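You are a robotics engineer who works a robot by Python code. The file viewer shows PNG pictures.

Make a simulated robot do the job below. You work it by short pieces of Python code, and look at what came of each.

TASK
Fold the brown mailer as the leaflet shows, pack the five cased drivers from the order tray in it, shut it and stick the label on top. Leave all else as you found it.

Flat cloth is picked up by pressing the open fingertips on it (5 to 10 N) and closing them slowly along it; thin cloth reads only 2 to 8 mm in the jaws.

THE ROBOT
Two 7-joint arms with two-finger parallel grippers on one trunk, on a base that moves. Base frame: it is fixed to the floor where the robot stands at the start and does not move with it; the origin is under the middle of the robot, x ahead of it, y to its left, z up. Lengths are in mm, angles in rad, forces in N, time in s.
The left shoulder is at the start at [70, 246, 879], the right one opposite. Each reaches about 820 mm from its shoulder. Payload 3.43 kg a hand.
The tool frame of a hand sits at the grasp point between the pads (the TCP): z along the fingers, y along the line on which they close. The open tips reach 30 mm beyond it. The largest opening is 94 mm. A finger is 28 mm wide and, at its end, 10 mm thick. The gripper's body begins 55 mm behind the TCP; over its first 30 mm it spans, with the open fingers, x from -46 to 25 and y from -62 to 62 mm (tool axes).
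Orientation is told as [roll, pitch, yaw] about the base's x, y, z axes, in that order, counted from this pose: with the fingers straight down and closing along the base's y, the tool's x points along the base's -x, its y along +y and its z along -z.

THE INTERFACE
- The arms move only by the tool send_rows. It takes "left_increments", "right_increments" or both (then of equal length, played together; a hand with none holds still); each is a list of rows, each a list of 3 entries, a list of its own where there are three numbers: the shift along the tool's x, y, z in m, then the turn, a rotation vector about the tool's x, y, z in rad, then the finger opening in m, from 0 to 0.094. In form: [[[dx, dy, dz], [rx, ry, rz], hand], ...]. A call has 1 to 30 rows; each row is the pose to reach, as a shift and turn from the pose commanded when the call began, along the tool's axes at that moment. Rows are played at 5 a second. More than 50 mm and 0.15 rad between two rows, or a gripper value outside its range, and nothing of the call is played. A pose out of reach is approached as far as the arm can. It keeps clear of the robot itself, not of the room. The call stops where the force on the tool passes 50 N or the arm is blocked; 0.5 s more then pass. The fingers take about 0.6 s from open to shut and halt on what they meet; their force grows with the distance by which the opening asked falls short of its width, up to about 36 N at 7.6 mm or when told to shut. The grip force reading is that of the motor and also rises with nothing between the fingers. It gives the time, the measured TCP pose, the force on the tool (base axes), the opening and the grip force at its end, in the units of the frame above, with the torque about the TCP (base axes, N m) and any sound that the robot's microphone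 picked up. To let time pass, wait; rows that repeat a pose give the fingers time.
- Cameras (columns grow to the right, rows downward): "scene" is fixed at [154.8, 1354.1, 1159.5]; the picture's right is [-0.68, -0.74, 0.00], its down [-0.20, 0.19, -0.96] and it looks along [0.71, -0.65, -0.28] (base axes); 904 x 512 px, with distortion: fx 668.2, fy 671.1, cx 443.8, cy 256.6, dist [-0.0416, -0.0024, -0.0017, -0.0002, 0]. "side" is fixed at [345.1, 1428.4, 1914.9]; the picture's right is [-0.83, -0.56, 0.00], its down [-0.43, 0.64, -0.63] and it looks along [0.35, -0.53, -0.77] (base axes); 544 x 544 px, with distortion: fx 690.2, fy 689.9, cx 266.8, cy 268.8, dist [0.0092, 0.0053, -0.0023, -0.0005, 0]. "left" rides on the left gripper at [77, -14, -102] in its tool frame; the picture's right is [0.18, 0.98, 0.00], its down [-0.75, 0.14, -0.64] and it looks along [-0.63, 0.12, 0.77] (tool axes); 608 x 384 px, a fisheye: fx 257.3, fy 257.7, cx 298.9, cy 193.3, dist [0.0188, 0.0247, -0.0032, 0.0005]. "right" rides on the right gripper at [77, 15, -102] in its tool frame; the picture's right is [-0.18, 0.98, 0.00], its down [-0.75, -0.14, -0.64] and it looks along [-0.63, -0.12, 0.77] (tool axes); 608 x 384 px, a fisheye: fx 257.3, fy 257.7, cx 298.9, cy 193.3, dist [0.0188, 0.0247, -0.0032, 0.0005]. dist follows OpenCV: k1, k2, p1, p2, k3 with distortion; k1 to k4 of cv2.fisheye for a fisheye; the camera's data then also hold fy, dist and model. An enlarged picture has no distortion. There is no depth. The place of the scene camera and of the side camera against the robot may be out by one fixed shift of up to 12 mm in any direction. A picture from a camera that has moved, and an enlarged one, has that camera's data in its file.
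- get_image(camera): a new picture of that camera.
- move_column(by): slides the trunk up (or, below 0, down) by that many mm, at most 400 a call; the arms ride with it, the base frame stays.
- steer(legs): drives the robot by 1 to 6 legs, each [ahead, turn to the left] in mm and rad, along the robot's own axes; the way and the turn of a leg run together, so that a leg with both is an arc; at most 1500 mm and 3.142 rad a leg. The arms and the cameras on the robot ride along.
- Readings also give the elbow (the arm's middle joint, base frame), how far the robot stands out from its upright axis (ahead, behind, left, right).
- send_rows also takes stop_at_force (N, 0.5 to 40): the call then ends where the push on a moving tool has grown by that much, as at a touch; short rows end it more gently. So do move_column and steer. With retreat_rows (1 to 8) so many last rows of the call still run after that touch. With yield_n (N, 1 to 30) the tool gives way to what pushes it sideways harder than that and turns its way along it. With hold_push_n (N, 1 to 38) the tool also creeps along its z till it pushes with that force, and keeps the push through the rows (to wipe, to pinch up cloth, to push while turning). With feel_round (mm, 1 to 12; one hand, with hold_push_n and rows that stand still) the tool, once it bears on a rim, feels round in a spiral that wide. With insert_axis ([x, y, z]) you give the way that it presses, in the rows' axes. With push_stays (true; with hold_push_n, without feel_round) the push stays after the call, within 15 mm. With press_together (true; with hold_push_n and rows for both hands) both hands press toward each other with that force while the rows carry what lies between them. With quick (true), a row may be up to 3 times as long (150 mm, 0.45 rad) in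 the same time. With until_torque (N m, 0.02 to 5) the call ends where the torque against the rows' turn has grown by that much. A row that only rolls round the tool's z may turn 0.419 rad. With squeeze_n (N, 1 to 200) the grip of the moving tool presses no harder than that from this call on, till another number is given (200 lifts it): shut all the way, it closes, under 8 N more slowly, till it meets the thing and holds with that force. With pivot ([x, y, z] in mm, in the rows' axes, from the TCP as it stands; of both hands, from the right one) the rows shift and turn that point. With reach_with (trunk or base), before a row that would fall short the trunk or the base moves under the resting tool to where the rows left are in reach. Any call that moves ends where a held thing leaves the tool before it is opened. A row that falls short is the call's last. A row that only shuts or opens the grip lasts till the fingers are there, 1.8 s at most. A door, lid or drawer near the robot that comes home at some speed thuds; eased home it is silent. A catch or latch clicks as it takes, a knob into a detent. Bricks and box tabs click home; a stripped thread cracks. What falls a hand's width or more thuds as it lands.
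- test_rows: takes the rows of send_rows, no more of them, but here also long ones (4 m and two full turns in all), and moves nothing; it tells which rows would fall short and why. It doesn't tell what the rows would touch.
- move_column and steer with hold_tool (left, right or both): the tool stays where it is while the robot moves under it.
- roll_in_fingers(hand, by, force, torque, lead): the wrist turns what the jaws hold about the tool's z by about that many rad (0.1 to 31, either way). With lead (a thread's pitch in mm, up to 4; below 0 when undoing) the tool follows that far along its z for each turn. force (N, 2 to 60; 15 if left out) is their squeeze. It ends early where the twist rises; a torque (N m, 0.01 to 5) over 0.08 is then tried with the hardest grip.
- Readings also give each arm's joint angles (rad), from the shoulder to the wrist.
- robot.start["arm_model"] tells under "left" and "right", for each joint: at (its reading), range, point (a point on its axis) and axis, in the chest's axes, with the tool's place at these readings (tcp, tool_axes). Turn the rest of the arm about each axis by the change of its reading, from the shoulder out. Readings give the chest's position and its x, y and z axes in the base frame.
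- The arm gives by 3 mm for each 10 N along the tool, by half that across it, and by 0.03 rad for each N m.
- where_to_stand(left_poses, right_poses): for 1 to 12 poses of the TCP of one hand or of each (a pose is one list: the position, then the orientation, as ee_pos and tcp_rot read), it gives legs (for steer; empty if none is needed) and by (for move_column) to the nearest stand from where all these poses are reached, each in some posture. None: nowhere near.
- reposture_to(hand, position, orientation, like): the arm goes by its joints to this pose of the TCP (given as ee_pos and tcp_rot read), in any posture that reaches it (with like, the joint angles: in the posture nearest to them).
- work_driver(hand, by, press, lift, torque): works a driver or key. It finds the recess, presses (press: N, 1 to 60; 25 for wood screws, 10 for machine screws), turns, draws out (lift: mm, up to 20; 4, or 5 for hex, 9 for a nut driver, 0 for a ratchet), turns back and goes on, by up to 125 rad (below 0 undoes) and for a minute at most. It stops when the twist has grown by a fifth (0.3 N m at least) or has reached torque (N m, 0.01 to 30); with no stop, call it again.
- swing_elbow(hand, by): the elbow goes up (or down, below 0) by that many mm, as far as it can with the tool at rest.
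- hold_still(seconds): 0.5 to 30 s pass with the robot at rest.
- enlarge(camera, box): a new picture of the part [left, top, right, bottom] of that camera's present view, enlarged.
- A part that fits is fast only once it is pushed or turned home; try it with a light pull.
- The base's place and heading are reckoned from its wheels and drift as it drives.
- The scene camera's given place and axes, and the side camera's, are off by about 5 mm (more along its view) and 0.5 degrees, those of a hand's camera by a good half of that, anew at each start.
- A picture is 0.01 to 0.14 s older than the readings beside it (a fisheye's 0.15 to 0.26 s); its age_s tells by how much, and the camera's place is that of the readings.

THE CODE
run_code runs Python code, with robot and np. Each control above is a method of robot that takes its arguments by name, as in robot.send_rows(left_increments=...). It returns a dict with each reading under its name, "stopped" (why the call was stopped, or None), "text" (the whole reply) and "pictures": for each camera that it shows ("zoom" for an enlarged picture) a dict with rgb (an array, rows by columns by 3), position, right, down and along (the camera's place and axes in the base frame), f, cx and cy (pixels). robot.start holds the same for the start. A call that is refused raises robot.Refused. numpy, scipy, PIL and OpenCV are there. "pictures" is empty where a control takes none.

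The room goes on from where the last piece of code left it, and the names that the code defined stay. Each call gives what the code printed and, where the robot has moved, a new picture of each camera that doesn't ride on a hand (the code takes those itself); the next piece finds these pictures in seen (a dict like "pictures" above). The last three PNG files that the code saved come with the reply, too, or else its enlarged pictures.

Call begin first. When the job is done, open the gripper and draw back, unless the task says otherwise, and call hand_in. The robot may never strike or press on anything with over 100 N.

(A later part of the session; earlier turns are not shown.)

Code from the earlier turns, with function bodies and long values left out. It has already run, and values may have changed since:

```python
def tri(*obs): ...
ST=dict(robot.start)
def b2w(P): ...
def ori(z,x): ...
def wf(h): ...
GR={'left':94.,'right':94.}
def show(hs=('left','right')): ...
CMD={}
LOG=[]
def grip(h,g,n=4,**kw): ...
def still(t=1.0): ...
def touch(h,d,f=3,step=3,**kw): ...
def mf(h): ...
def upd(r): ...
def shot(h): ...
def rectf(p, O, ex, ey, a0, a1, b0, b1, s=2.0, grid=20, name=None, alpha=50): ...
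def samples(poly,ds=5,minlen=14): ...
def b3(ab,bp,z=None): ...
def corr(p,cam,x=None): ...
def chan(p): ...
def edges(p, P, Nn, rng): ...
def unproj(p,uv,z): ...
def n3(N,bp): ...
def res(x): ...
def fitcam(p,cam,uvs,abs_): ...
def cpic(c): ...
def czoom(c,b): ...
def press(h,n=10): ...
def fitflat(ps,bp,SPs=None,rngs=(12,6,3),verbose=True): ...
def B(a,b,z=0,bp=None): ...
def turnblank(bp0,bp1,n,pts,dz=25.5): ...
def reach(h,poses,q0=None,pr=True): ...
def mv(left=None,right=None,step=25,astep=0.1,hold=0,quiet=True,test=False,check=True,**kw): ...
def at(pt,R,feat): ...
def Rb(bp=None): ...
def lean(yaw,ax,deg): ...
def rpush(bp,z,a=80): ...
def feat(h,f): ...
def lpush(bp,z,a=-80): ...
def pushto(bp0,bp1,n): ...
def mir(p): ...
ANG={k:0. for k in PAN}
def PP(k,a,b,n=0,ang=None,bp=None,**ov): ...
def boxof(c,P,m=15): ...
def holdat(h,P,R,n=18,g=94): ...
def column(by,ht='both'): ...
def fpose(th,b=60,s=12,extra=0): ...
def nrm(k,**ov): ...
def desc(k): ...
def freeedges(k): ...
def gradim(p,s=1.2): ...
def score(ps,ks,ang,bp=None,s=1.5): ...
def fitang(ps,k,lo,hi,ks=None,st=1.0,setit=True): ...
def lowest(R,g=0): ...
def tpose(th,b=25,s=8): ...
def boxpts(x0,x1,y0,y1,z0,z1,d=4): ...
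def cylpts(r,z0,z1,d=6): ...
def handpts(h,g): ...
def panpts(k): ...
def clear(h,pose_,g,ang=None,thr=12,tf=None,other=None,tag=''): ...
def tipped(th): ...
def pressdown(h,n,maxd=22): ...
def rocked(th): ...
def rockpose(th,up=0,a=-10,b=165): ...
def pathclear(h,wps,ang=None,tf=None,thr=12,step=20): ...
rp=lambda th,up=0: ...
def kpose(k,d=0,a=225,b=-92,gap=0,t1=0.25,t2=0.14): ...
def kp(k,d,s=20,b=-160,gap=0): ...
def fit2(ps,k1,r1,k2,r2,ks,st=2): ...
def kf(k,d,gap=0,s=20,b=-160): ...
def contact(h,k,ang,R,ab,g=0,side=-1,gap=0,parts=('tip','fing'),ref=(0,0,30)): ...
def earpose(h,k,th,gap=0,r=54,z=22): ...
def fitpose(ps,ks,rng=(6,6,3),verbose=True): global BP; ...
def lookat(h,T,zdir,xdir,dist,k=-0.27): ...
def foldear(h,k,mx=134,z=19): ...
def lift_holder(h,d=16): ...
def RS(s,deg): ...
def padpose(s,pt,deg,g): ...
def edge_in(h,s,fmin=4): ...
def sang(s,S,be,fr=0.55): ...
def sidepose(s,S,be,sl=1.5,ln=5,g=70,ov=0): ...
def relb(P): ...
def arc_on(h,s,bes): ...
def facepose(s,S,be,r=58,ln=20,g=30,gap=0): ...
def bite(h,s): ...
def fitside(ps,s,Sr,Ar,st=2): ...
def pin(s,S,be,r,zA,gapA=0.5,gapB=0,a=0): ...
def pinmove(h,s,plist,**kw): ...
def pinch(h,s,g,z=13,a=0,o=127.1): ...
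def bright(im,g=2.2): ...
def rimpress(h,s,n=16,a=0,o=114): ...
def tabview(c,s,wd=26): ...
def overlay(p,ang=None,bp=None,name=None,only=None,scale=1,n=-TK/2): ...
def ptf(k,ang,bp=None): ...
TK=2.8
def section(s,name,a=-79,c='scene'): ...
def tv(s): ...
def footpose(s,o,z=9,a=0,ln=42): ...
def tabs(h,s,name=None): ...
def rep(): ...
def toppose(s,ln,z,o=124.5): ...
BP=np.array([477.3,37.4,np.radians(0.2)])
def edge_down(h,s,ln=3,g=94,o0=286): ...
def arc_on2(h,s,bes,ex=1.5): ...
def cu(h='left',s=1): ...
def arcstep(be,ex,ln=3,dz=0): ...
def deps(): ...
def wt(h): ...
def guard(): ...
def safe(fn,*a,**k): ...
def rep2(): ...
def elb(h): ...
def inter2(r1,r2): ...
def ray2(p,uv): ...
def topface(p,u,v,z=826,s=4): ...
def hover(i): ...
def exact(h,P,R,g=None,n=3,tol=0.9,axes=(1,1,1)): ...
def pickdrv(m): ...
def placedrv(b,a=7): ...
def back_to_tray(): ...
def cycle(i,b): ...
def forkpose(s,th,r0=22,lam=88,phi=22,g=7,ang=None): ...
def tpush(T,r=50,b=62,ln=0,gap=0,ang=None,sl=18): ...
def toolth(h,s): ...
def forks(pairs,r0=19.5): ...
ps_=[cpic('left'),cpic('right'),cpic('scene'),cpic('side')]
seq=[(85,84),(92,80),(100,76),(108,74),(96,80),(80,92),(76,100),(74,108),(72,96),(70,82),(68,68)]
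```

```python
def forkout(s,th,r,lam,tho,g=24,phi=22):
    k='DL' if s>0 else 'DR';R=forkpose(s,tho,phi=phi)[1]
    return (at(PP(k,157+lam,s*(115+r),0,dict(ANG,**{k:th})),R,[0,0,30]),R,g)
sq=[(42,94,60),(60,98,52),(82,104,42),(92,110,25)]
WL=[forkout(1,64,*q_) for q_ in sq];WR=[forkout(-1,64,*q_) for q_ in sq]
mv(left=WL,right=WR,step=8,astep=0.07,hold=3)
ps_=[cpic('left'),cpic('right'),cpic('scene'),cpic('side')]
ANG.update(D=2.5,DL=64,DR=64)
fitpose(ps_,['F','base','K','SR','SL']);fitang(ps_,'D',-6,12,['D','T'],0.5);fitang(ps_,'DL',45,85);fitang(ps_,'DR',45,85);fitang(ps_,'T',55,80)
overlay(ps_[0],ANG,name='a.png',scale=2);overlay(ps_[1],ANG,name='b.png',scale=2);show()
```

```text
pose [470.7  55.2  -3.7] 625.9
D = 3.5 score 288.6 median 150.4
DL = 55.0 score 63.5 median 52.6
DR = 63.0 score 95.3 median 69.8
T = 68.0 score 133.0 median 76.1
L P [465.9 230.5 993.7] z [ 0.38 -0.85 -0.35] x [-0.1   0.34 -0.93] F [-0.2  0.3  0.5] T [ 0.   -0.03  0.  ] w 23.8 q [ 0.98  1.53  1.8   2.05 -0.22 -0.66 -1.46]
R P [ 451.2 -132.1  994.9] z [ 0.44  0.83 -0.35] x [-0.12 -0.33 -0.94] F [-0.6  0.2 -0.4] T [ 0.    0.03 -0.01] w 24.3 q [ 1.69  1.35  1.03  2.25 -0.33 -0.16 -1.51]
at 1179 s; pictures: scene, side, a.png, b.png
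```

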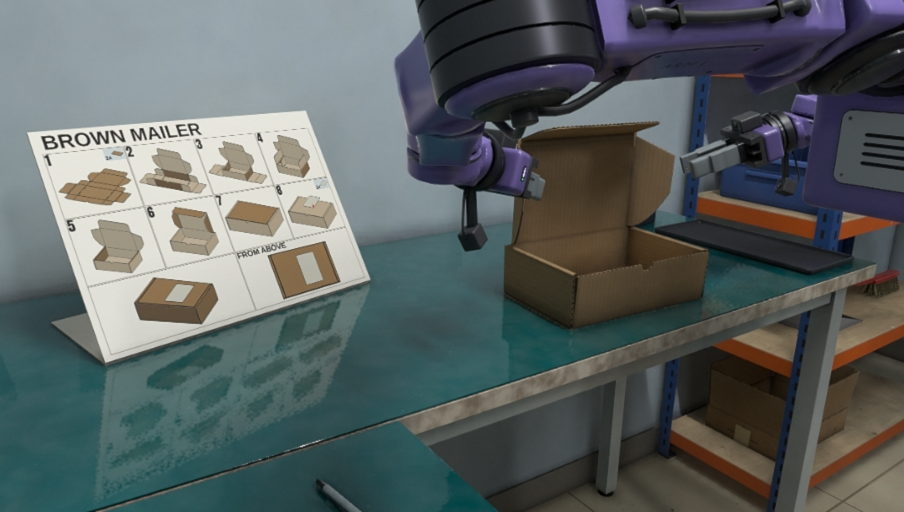

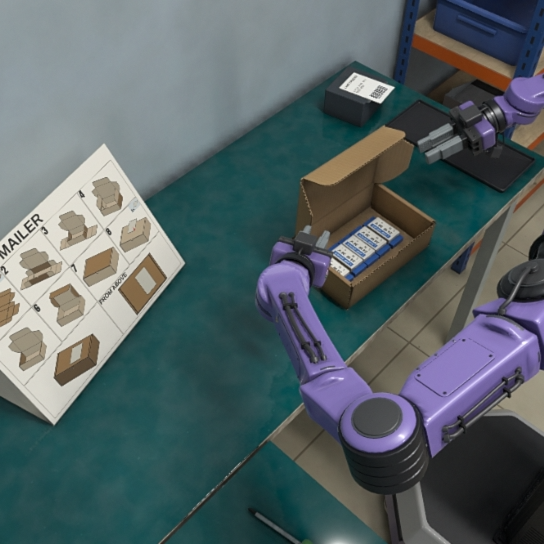

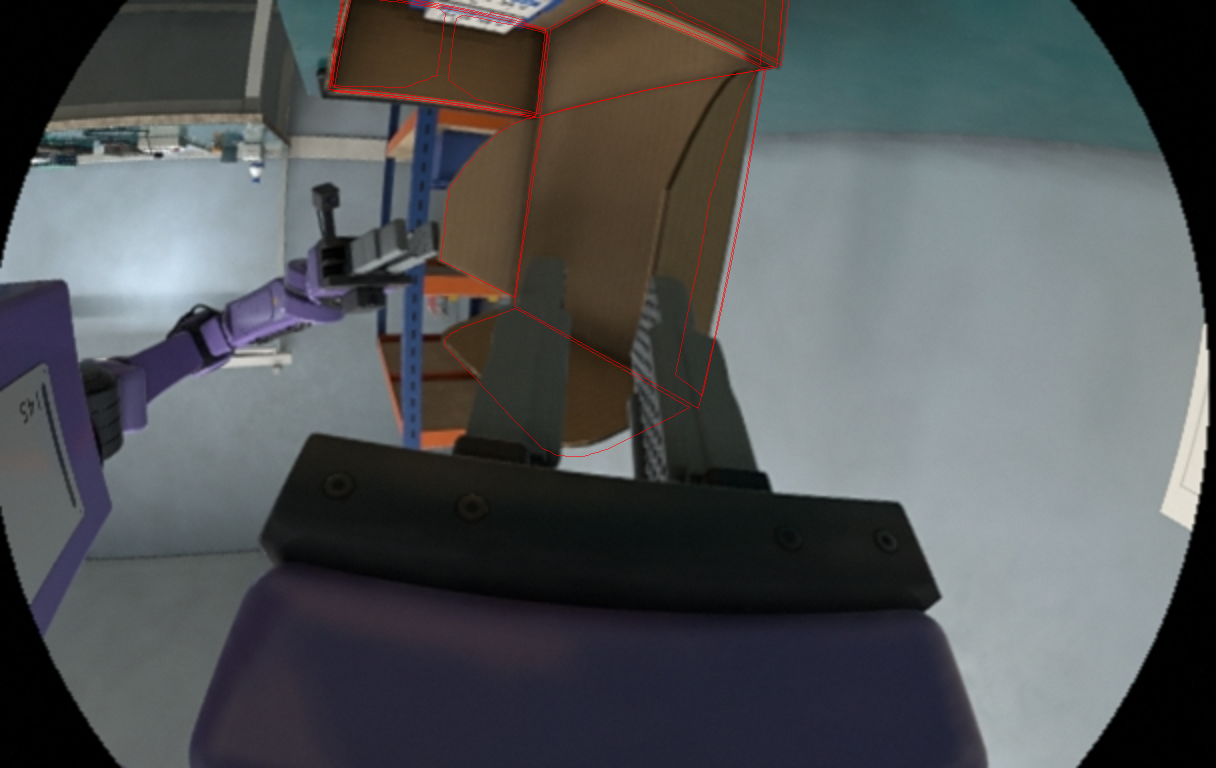

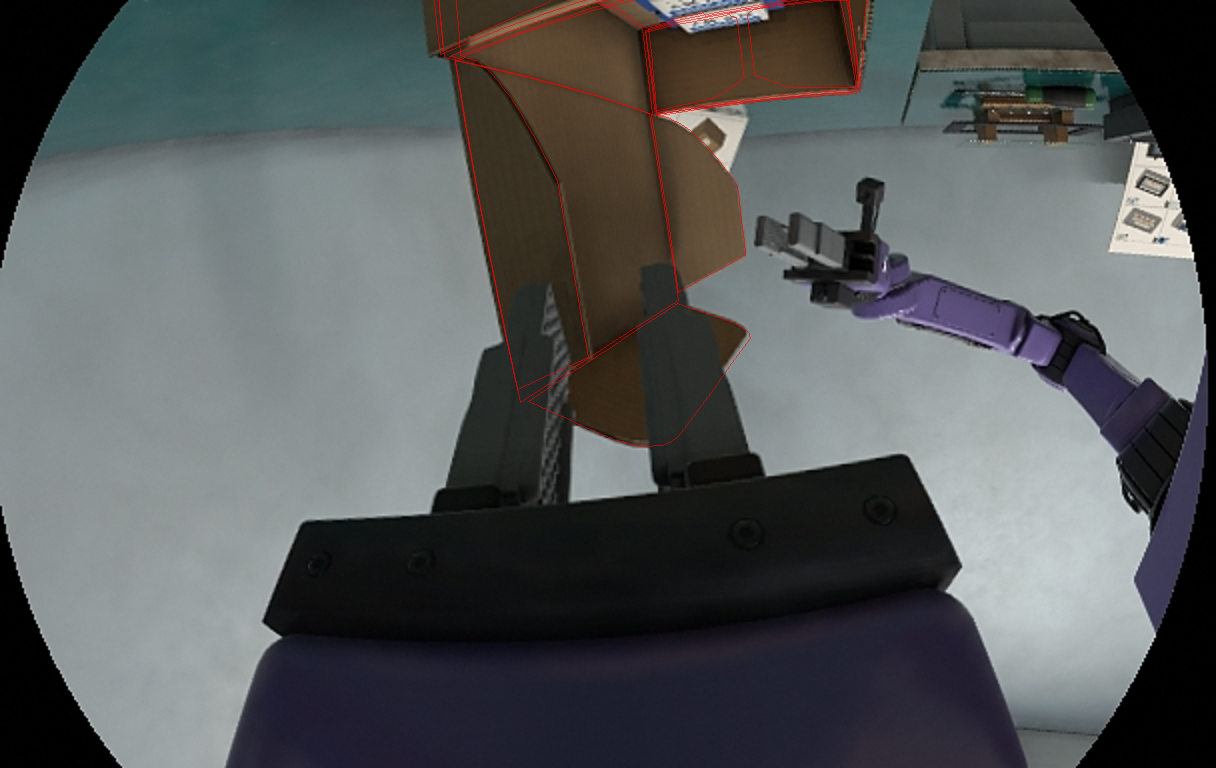

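```python
guard();show()
ps_=[cpic('left'),cpic('right'),cpic('scene'),cpic('side')]
fitang(ps_[:1],'DL',60,85);print(BP,ANG)
def paddle(s,th,D=None,r=36,lam=122,gap=0,phi=30,tho=0):
    k='DL' if s>0 else 'DR';an=dict(ANG,**{k:th})
    if D is not None: an['D']=D
    c,sn=np.cos(np.radians(phi)),np.sin(np.radians(phi));t_=np.radians(tho)
    rho=Rb()@np.array([-np.sin(t_),s*np.cos(t_),0]);up=np.array([0,0,1.])
    R=ori(-(c*rho+sn*up),sn*rho-c*up)
    return (at(PP(k,157+lam,s*(115+r),-TK/2-gap,an),R,[-13,0,30]),R,0)
D0=ANG['D']
PRE=lambda s:[(CMD['left' if s>0 else 'right'][0]+[0,s*30,10],CMD['left' if s>0 else 'right'][1],0),paddle(s,62,gap=45,r=50),paddle(s,62,gap=12)]
SEQ=[(62,D0),(75,D0),(88,D0),(99,D0+2),(100,12),(100,22),(100,32),(100,42),(100,52)]
mv(left=PRE(1)+[paddle(1,*q_) for q_ in SEQ],right=PRE(-1)+[paddle(-1,*q_) for q_ in SEQ],test=True)
pathclear('left',PRE(1));pathclear('right',PRE(-1))
for th_,D_ in SEQ[::2]:
    an=dict(ANG,DL=th_,DR=th_,D=D_);clear('left',paddle(1,th_,D_),0,ang=an,thr=14,tag=f'{th_} {D_}')
```

```text
L P [465.9 230.5 993.7] z [ 0.38 -0.85 -0.35] x [-0.1   0.34 -0.93] F [-0.2  0.3  0.5] T [ 0.   -0.03  0.  ] w 23.8 q [ 0.98  1.53  1.8   2.05 -0.22 -0.66 -1.46]
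R P [ 451.2 -132.1  994.9] z [ 0.44  0.83 -0.35] x [-0.12 -0.33 -0.94] F [-0.6  0.2 -0.4] T [ 0.    0.03 -0.01] w 24.3 q [ 1.69  1.35  1.03  2.25 -0.33 -0.16 -1.51]
DL = 68.0 score 15.8 median 6.3
[470.735  55.162  -0.065] {'base': 0.0, 'F': 91.0, 'K': 89.0, 'D': 3.5, 'T': 68.0, 'FL': 90.0, 'KL': 93.0, 'SL': 90, 'ML': 90, 'IL': 90, 'DL': 68.0, 'FR': 88.0, 'KR': 90.0, 'SR': 90, 'MR': 90, 'IR': 90, 'DR': 63.0}
every row is in reach
 seg 2 tip-DL 12
pathclear done
 seg 2 tip-DR 8
pathclear done
62 3.5 left tip-DL -1
88 3.5 left tip-DL -1
100 12 left tip-DL -1
100 32 left tip-DL -1
100 52 left tip-DL -1
at 1179 s; pictures: scene, side
```

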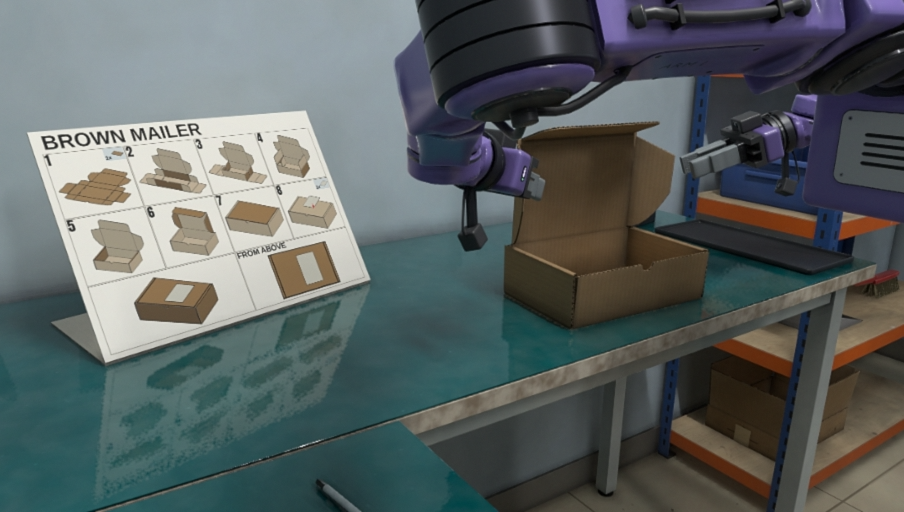

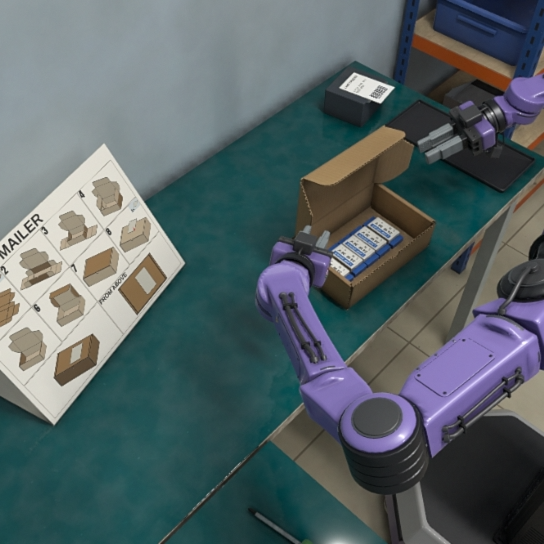

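```python
mv(left=PRE(1),right=PRE(-1),step=10,astep=0.08,hold=3);fl0=mf('left').copy();fr0=mf('right').copy()
ps_=[cpic('left'),cpic('right'),cpic('scene'),cpic('side')]
fitpose(ps_,['F','base','K','SR','SL']);fitang(ps_,'D',-6,12,['D','T'],0.5);D0=ANG['D']
def paddles(seq,**kw):
    mv(left=[paddle(1,*q_,**kw) for q_ in seq],right=[paddle(-1,*q_,**kw) for q_ in seq],step=4,hold=2)
    print(seq[-1],'L',relb(feat('left',[-13,0,30])).round(1),(mf('left')-fl0).round(1),'R',relb(feat('right',[-13,0,30])).round(1),(mf('right')-fr0).round(1))
paddles([(62,D0),(75,D0),(88,D0)]);paddles([(98,D0+1)])
ps_=[cpic('left'),cpic('right'),cpic('scene'),cpic('side')]
fitang(ps_,'D',-6,16,['D','T'],0.5);fitang(ps_,'DL',80,110);fitang(ps_,'DR',80,110)
overlay(ps_[0],ANG,name='a.png',scale=2);overlay(ps_[1],ANG,name='b.png',scale=2)
```

```text
pose [470.3  56.3  -3.5] 606.9
D = 3.0 score 297.1 median 126.4
(88, 3.0) L [ 41.6 118.8 193.5] [-0.1  0.9  0. ] R [  42.3 -118.1  196.1] [ 0.1 -2.4 -1.2]
(98, 4.0) L [ 39.5 112.4 194.3] [ 0.2  2.1 -0.2] R [  40.5 -114.4  195.1] [ 0.5 -2.8 -1.1]
D = 4.5 score 311.8 median 133.8
DL = 92.0 score 52.0 median 36.8
DR = 99.0 score 74.2 median 48.4
at 1186 s; pictures: scene, side, a.png, b.png
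```

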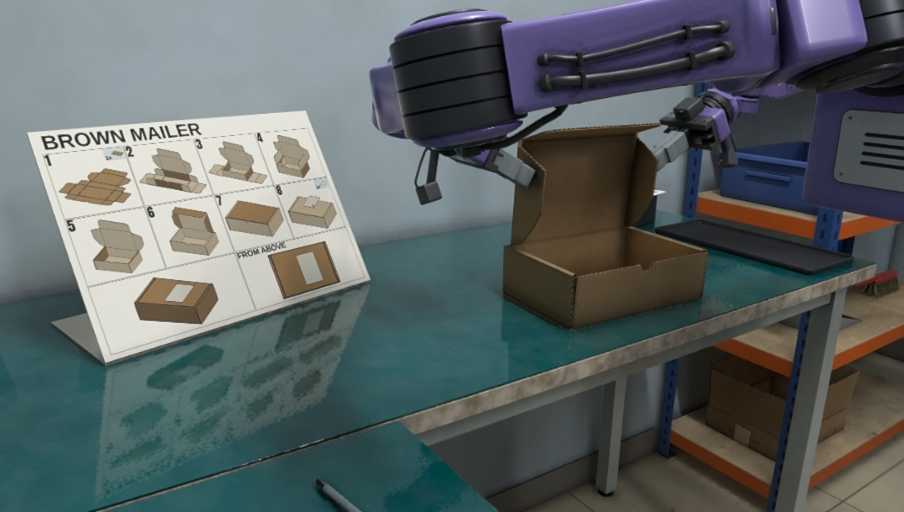

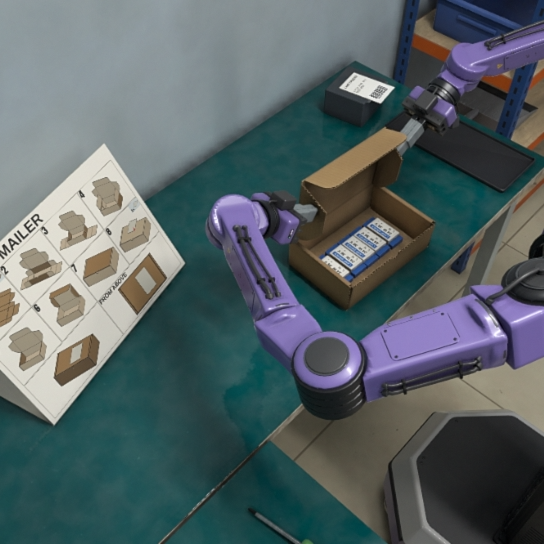

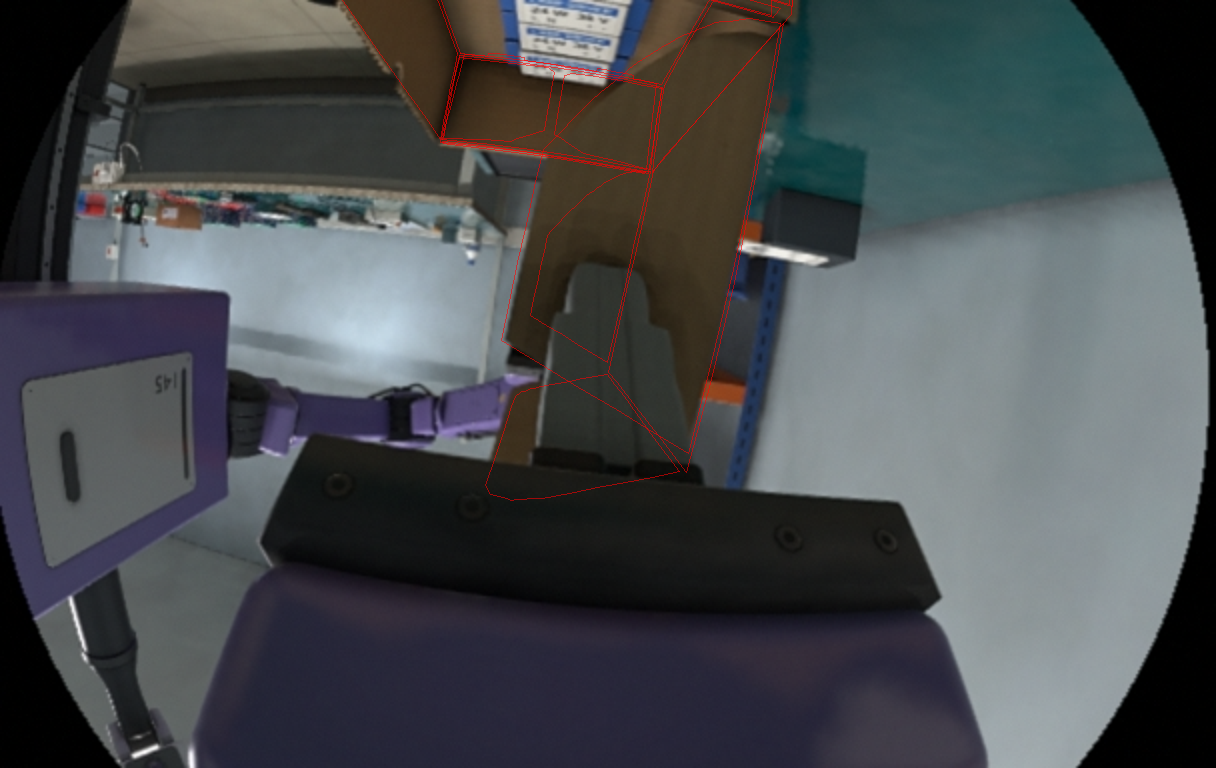

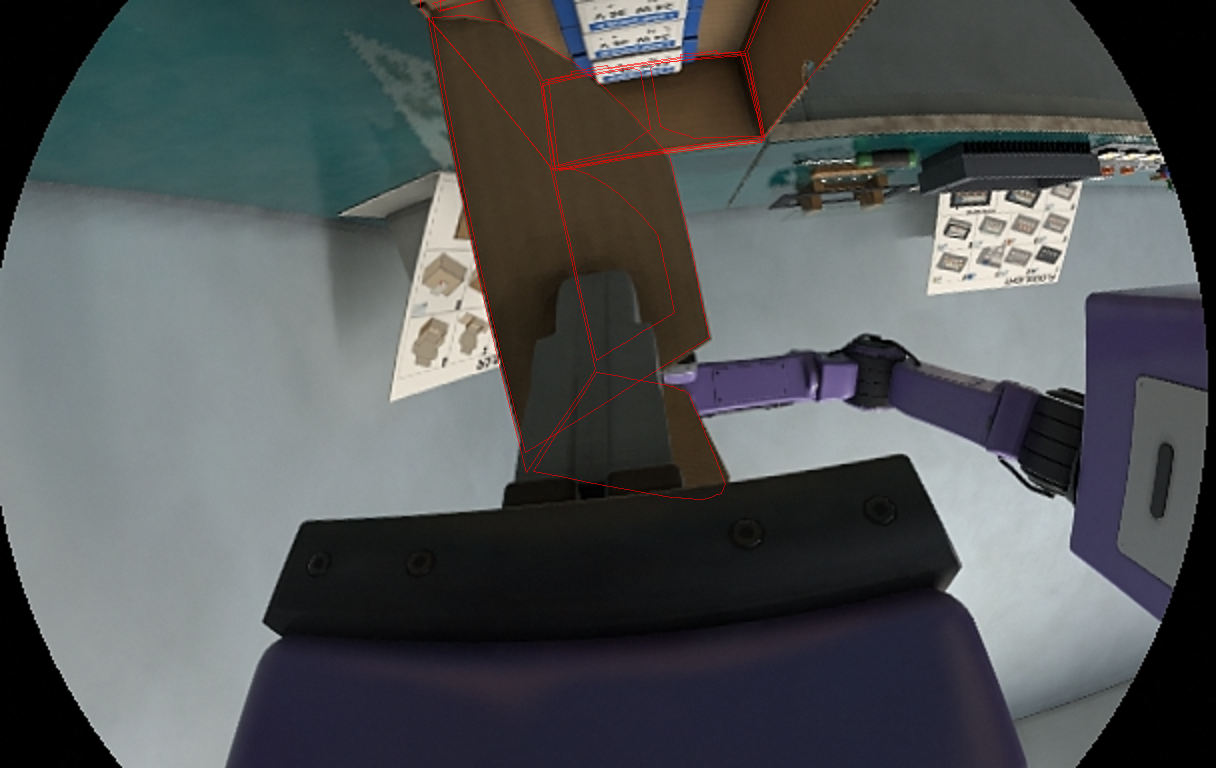

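```python
paddles([(102,7),(102,13),(102,19),(102,25)])
def look(Dr,Tr=(60,76)):
    global ps_
    ps_=[cpic('left'),cpic('right'),cpic('scene'),cpic('side')]
    fitang(ps_,'D',Dr[0],Dr[1],['D','T','DL','DR'],1);fitpose(ps_,['F','base','SR','SL']);fitang(ps_,'D',Dr[0],Dr[1],['D','T','DL','DR'],0.5)
    fitang(ps_,'T',*Tr);fitang(ps_,'DL',80,112);fitang(ps_,'DR',80,112)
    overlay(ps_[0],ANG,name='a.png',scale=1.6);overlay(ps_[1],ANG,name='b.png',scale=1.6)
BPk=BP.copy();look((5,30))
```

```text
(102, 25) L [  1.3 108.9 170.5] [1.  2.3 1. ] R [  -0.8 -111.4  173. ] [ 0.3 -2.3  0.1]
D = 23.0 score 403.7 median 164.7
pose [470.7  52.9  -4.1] 544.1
D = 23.5 score 392.7 median 165.2
T = 68.0 score 164.3 median 127.6
DL = 96.0 score 53.1 median 40.2
DR = 103.0 score 63.6 median 39.3
at 1189 s; pictures: scene, side, a.png, b.png
```

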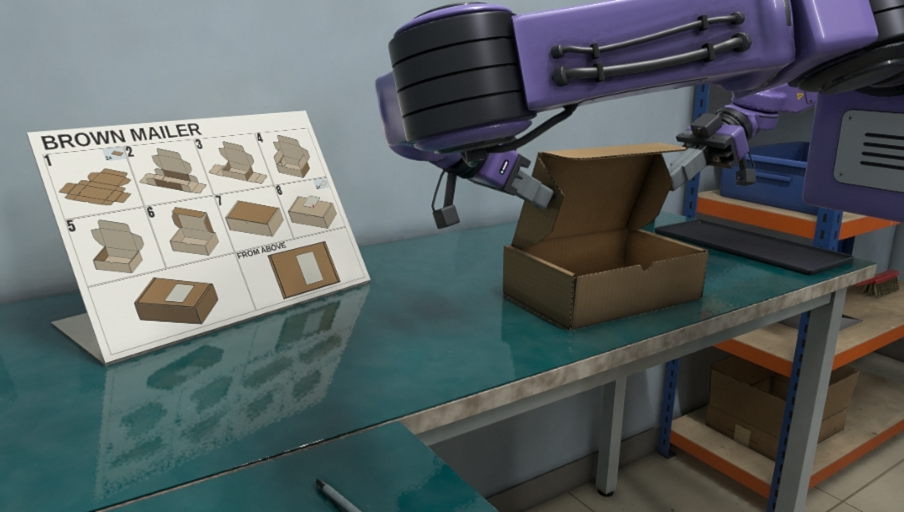

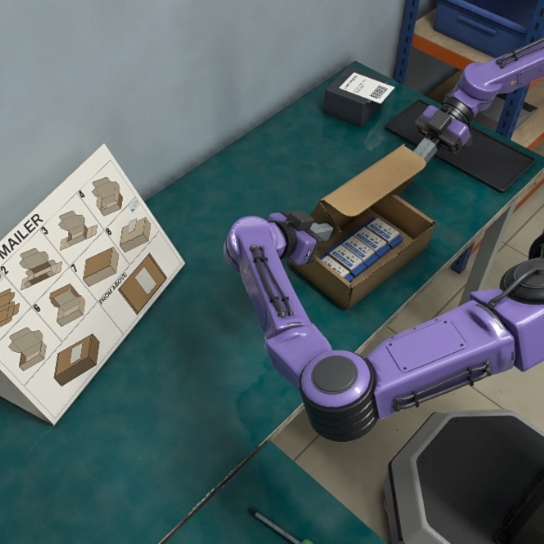

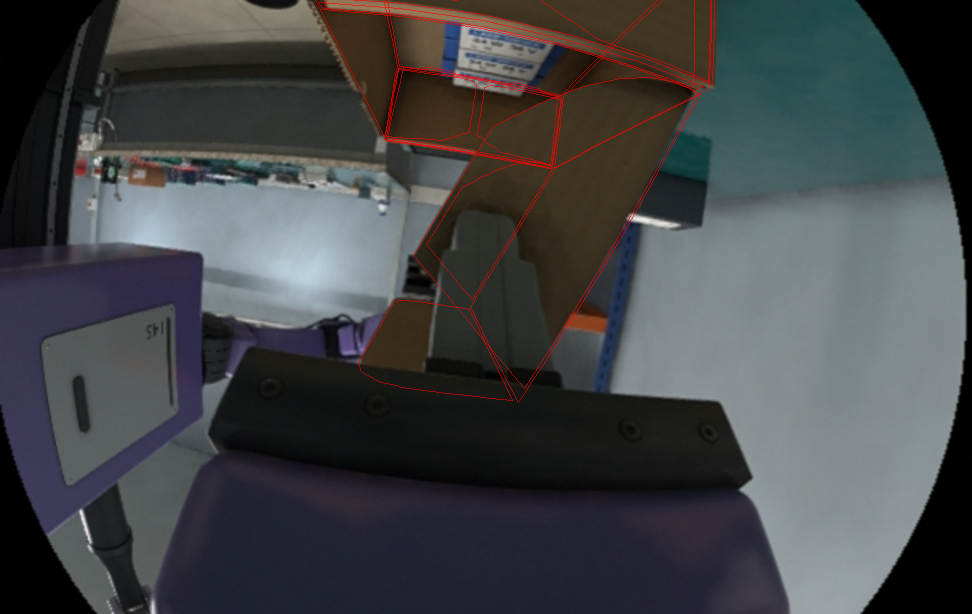

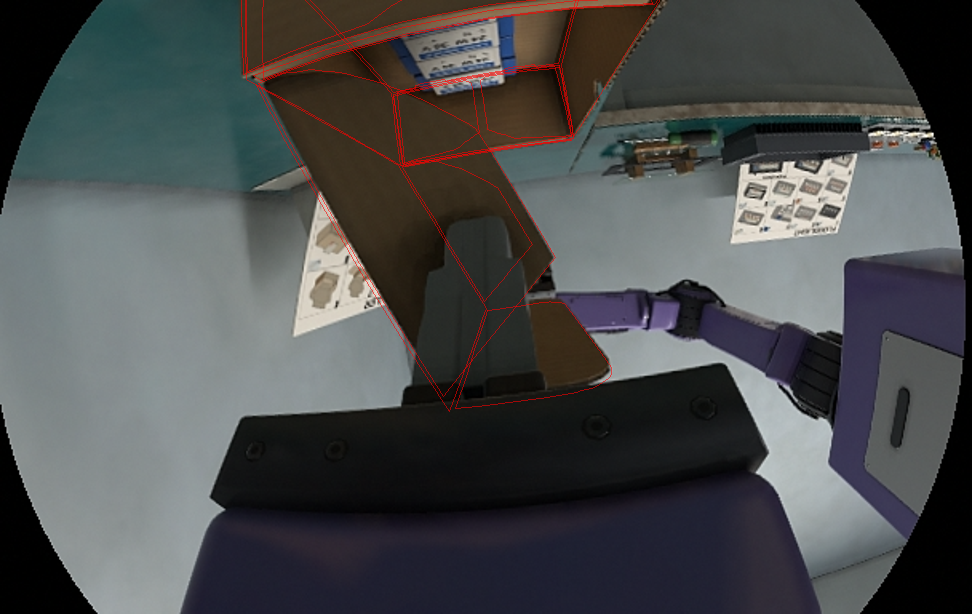

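```python
BP=BPk.copy()
paddles([(101,32),(100,39)],lam=124);paddles([(99,46),(98,52),(97,56)],lam=126)
look((35,60))
```

```text
(100, 39) L [-23.6 108.9 150.8] [0.2 0.3 0.9] R [ -22.9 -110.8  150.5] [-0.7 -0.1 -0.2]
(97, 56) L [-41.7 112.8 118.5] [0.3 0.1 0.5] R [ -41.9 -111.5  117.3] [-0.5 -0.2 -0.8]
D = 60.0 score 157.8 median 137.1
pose [469.7  57.6  -4. ] 557.3
D = 60.0 score 159.7 median 139.1
T = 76.0 score 30.6 median 21.7
DL = 86.0 score 28.7 median 24.6
DR = 112.0 score 26.8 median 23.3
at 1194 s; pictures: scene, side, a.png, b.png
```

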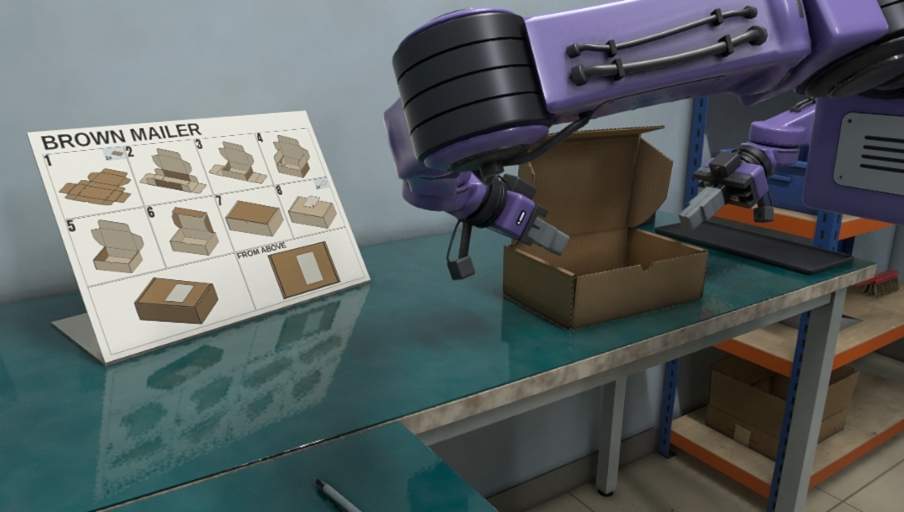

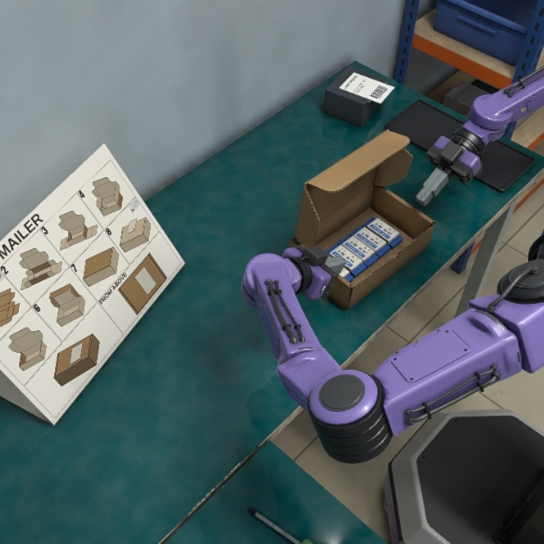

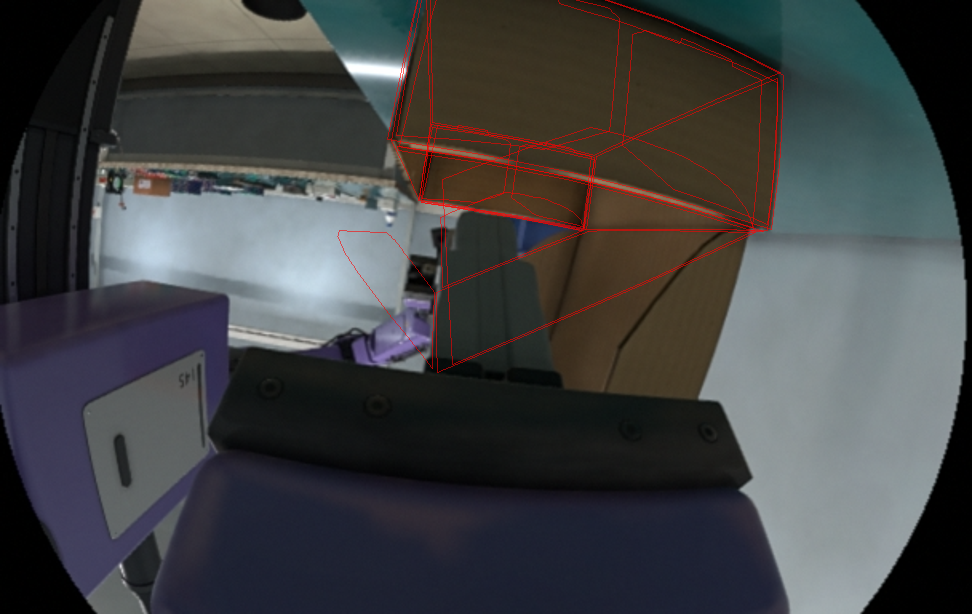

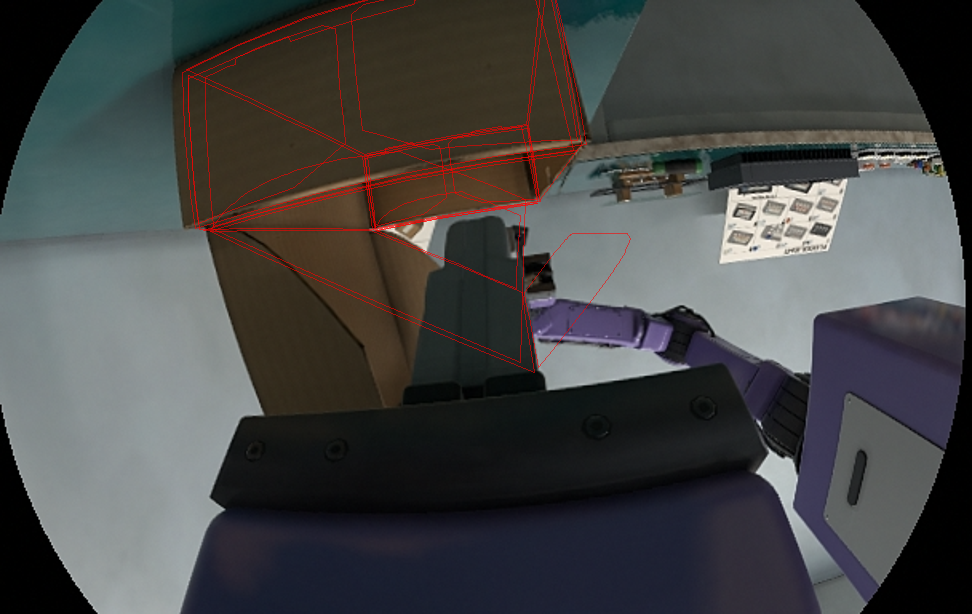

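```python
BP=BPk.copy();ANG.update(D=9,T=68,DL=68,DR=66)
WL=[(CMD['left'][0]+Rb()@np.array([0,45,25.]),CMD['left'][1],0),(at(B(0,200,200),CMD['left'][1],[0,0,30]),CMD['left'][1],44)]
WR=[(CMD['right'][0]+Rb()@np.array([0,-45,25.]),CMD['right'][1],0),(at(B(0,-200,200),CMD['right'][1],[0,0,30]),CMD['right'][1],44)]
pathclear('left',WL);pathclear('right',WR)
mv(left=WL,right=WR,step=15,hold=3)
ps_=[cpic('left'),cpic('right'),cpic('scene'),cpic('side')]
fitpose(ps_,['F','base','K','SR','SL']);fitang(ps_,'D',0,20,['D','T'],0.5);fitang(ps_,'T',60,76);fitang(ps_[:1],'DL',55,85);fitang(ps_[1:2],'DR',55,85)
overlay(ps_[0],ANG,name='a.png',scale=1.6);overlay(ps_[1],ANG,name='b.png',scale=1.6)
def lidpin(s,th,D=None,r=38,lam=124,gap=0,psi=20,phi=25,g=44):
    k='DL' if s>0 else 'DR';an=dict(ANG,**{k:th})
    if D is not None: an['D']=D
    Rd,_=ptf('D',an);lamv=Rd@np.array([1.,0,0]);bet=Rd@np.array([0,s,0.]);rho=Rd@np.array([0,0,1.])
    c,sn=np.cos(np.radians(phi)),np.sin(np.radians(phi));z0=-(c*bet+sn*lamv);x=sn*bet-c*lamv
    R=ori(np.cos(np.radians(psi))*z0+np.sin(np.radians(psi))*rho,x)
    sy=np.sign(R[:,1]@rho)
    return (at(PP(k,157+lam,s*(115+r),-TK/2-gap,an),R,[-13,sy*g/2,30]),R,g)
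def tipsD(w,D):
    Rd,t_=ptf('D',dict(ANG,D=D));return [(Rd.T@(w[0]+w[1]@np.array([x_,y_*w[2]/2,30])-t_)-[157,0,0]).round(0).tolist() for y_ in(1,-1) for x_ in(-13,13)]
D0=ANG['D']
for s_ in(1,-1): print(tipsD(lidpin(s_,66,D0,33),D0),tipsD(lidpin(s_,100,D0),D0))
```

```text
pathclear done
pathclear done
pose [470.1  57.4  -3.9] 674.3
D = 7.0 score 350.9 median 138.2
T = 68.0 score 169.1 median 140.0
DL = 75.0 score 12.1 median 11.0
DR = 85.0 score 19.1 median 8.8
[[118.0, 116.0, -12.0], [94.0, 127.0, -12.0], [124.0, 130.0, 30.0], [100.0, 141.0, 30.0]] [[118.0, 96.0, -4.0], [94.0, 107.0, -4.0], [124.0, 110.0, 38.0], [100.0, 121.0, 38.0]]
[[124.0, -130.0, 30.0], [100.0, -141.0, 30.0], [118.0, -116.0, -12.0], [94.0, -127.0, -12.0]] [[124.0, -110.0, 38.0], [100.0, -121.0, 38.0], [118.0, -96.0, -4.0], [94.0, -107.0, -4.0]]
at 1197 s; pictures: scene, side, a.png, b.png
```

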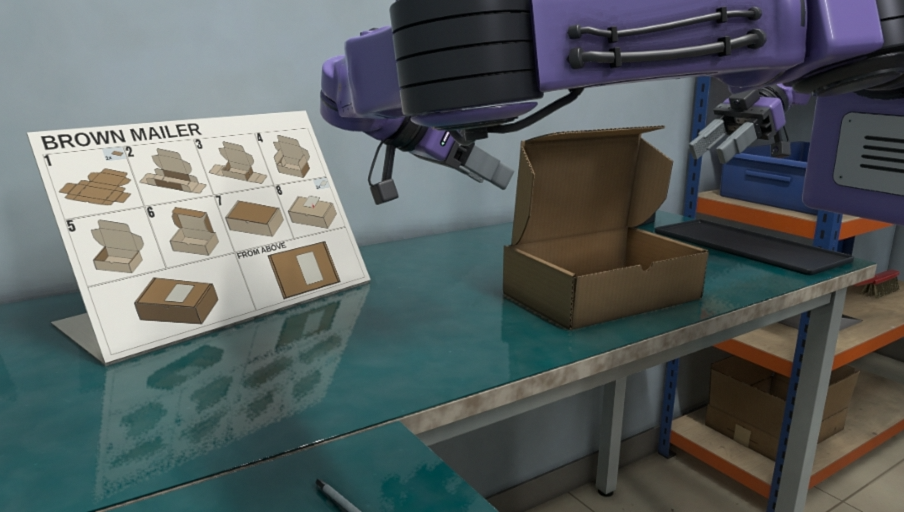

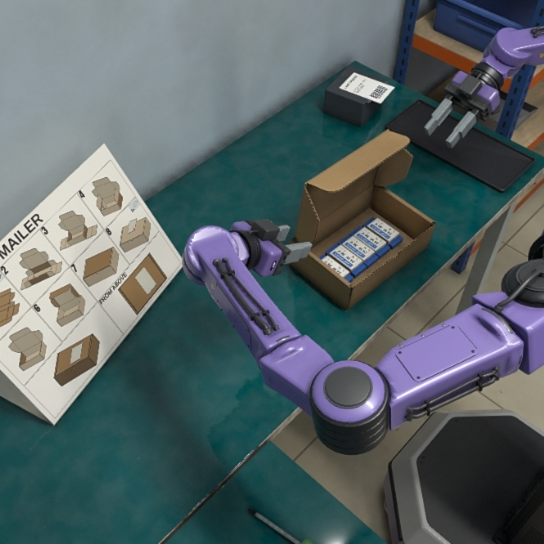

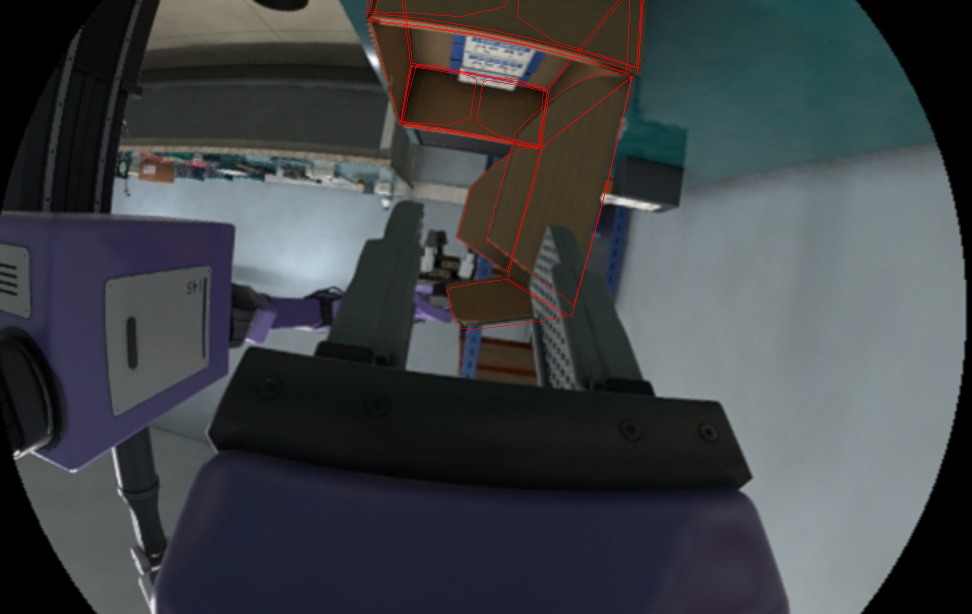

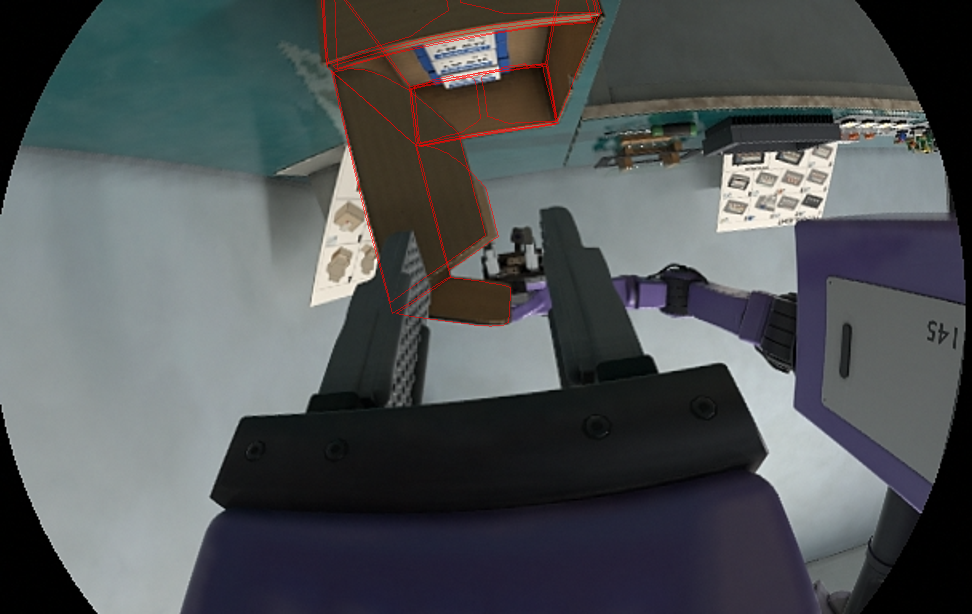

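```python
ANG.update(DL=70,DR=70)
PRE=lambda s:[lidpin(s,66,D0,40,gap=45),lidpin(s,66,D0,33,gap=8)]
SEQ=[(70,D0,33),(85,D0,34),(98,D0,35),(100,D0+3,39),(100,18,40),(100,28,40),(100,38,40),(99,48,40),(98,56,40)]
mv(left=PRE(1)+[lidpin(1,*q_) for q_ in SEQ],right=PRE(-1)+[lidpin(-1,*q_) for q_ in SEQ],test=True)
pathclear('left',PRE(1));pathclear('right',PRE(-1))
for w_ in PRE(1)+PRE(-1): print('wrist',(w_[0]-w_[1][:,2]*220).round(0))
for th_,D_,r_ in SEQ[::2]:
    an=dict(ANG,DL=th_,DR=th_,D=D_);clear('left',lidpin(1,th_,D_,r_),44,ang=an,thr=14,tag=f'{th_} {D_}')
sc=ps_[2];sd=ps_[3]
print('leaflet top right',b2w(tri([sc,sd],[[305,111],[105,144]])[0] if False else unproj(sc,[305,111],1060.)[0]).round(0))
```

```text
every row is in reach
 seg 1 tip-DL 10
pathclear done
 seg 1 tip-DR 10
pathclear done
wrist [ 645.  432. 1094.]
wrist [ 634.  396. 1093.]
wrist [ 593. -337. 1094.]
wrist [ 587. -300. 1093.]
70 7.0 left tip-D 9, tip-DL -0
98 7.0 left tip-D 5, tip-DL 0
100 18 left tip-D 0, tip-DL -0, fing-D 11, fing-DL 11
100 38 left tip-D 0, tip-DL -0, fing-D 11, fing-DL 11
98 56 left tip-D 0, tip-DL -0, fing-D 12, fing-DL 12
leaflet top right [ 925.  339. 1060.]
at 1197 s; pictures: scene, side
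```

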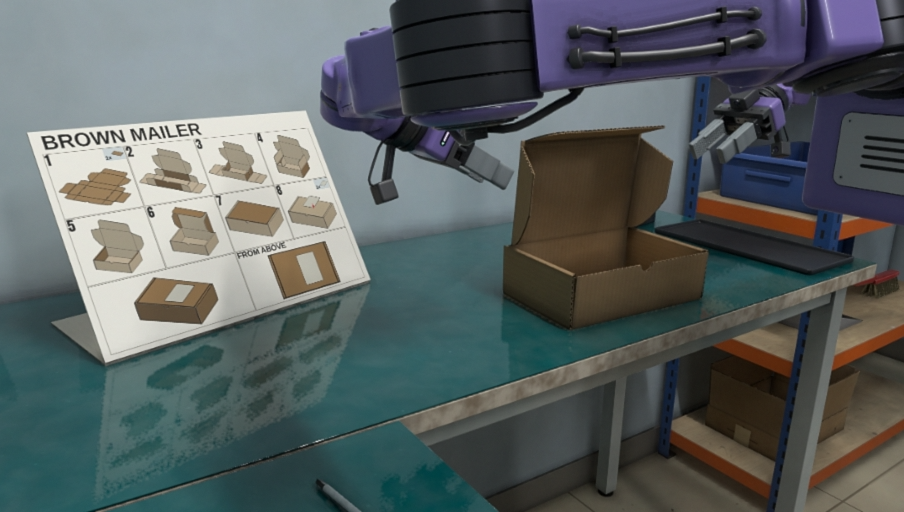

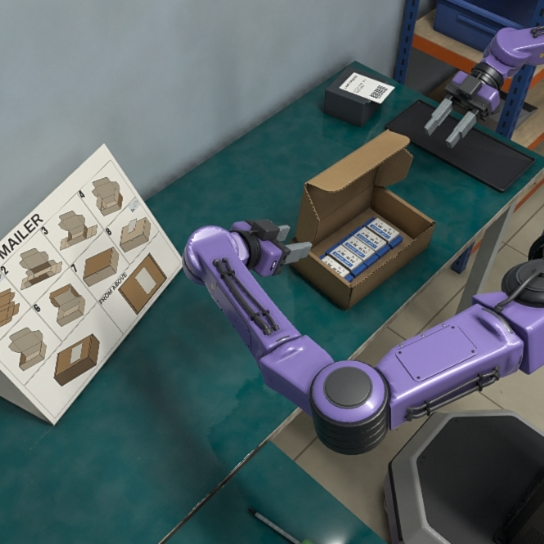

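```python
mv(left=PRE(1),right=PRE(-1),step=10,astep=0.08,hold=3);fl0=mf('left').copy();fr0=mf('right').copy()
def pins(seq,**kw):
    for k_ in range(4):
        try:
            mv(left=[lidpin(1,*q_,**kw) for q_ in seq],right=[lidpin(-1,*q_,**kw) for q_ in seq],step=4,astep=0.05,hold=2);break
        except RuntimeError as e:
            if 'left the tool' not in LOG[-1]: raise
            seq=seq[-1:]
    print(seq[-1],'L',(mf('left')-fl0).round(1),'R',(mf('right')-fr0).round(1))
pins(SEQ[:3]);pins(SEQ[3:4]);pins(SEQ[4:5]);pins(SEQ[5:6])
BPk=BP.copy();look((12,34))
```

```text
(98, 7.0, 35) L [-0.3  2.   0.5] R [ 0.2 -1.4 -0.4]
(100, 10.0, 39) L [ 0.3  1.7 -0.1] R [-0.2 -1.6 -0.3]
(100, 18, 40) L [1.2 2.1 1.1] R [-0.3 -1.2 -0.5]
(100, 28, 40) L [ 1.4 -0.1  1.9] R [ 0.  -0.7 -0.7]
D = 28.0 score 344.6 median 167.7
pose [469.2  57.7  -3.4] 443.9
D = 27.5 score 348.1 median 168.4
T = 68.0 score 112.2 median 88.0
DL = 99.0 score 52.5 median 33.8
DR = 103.0 score 49.0 median 26.3
at 1207 s; pictures: scene, side, a.png, b.png
```

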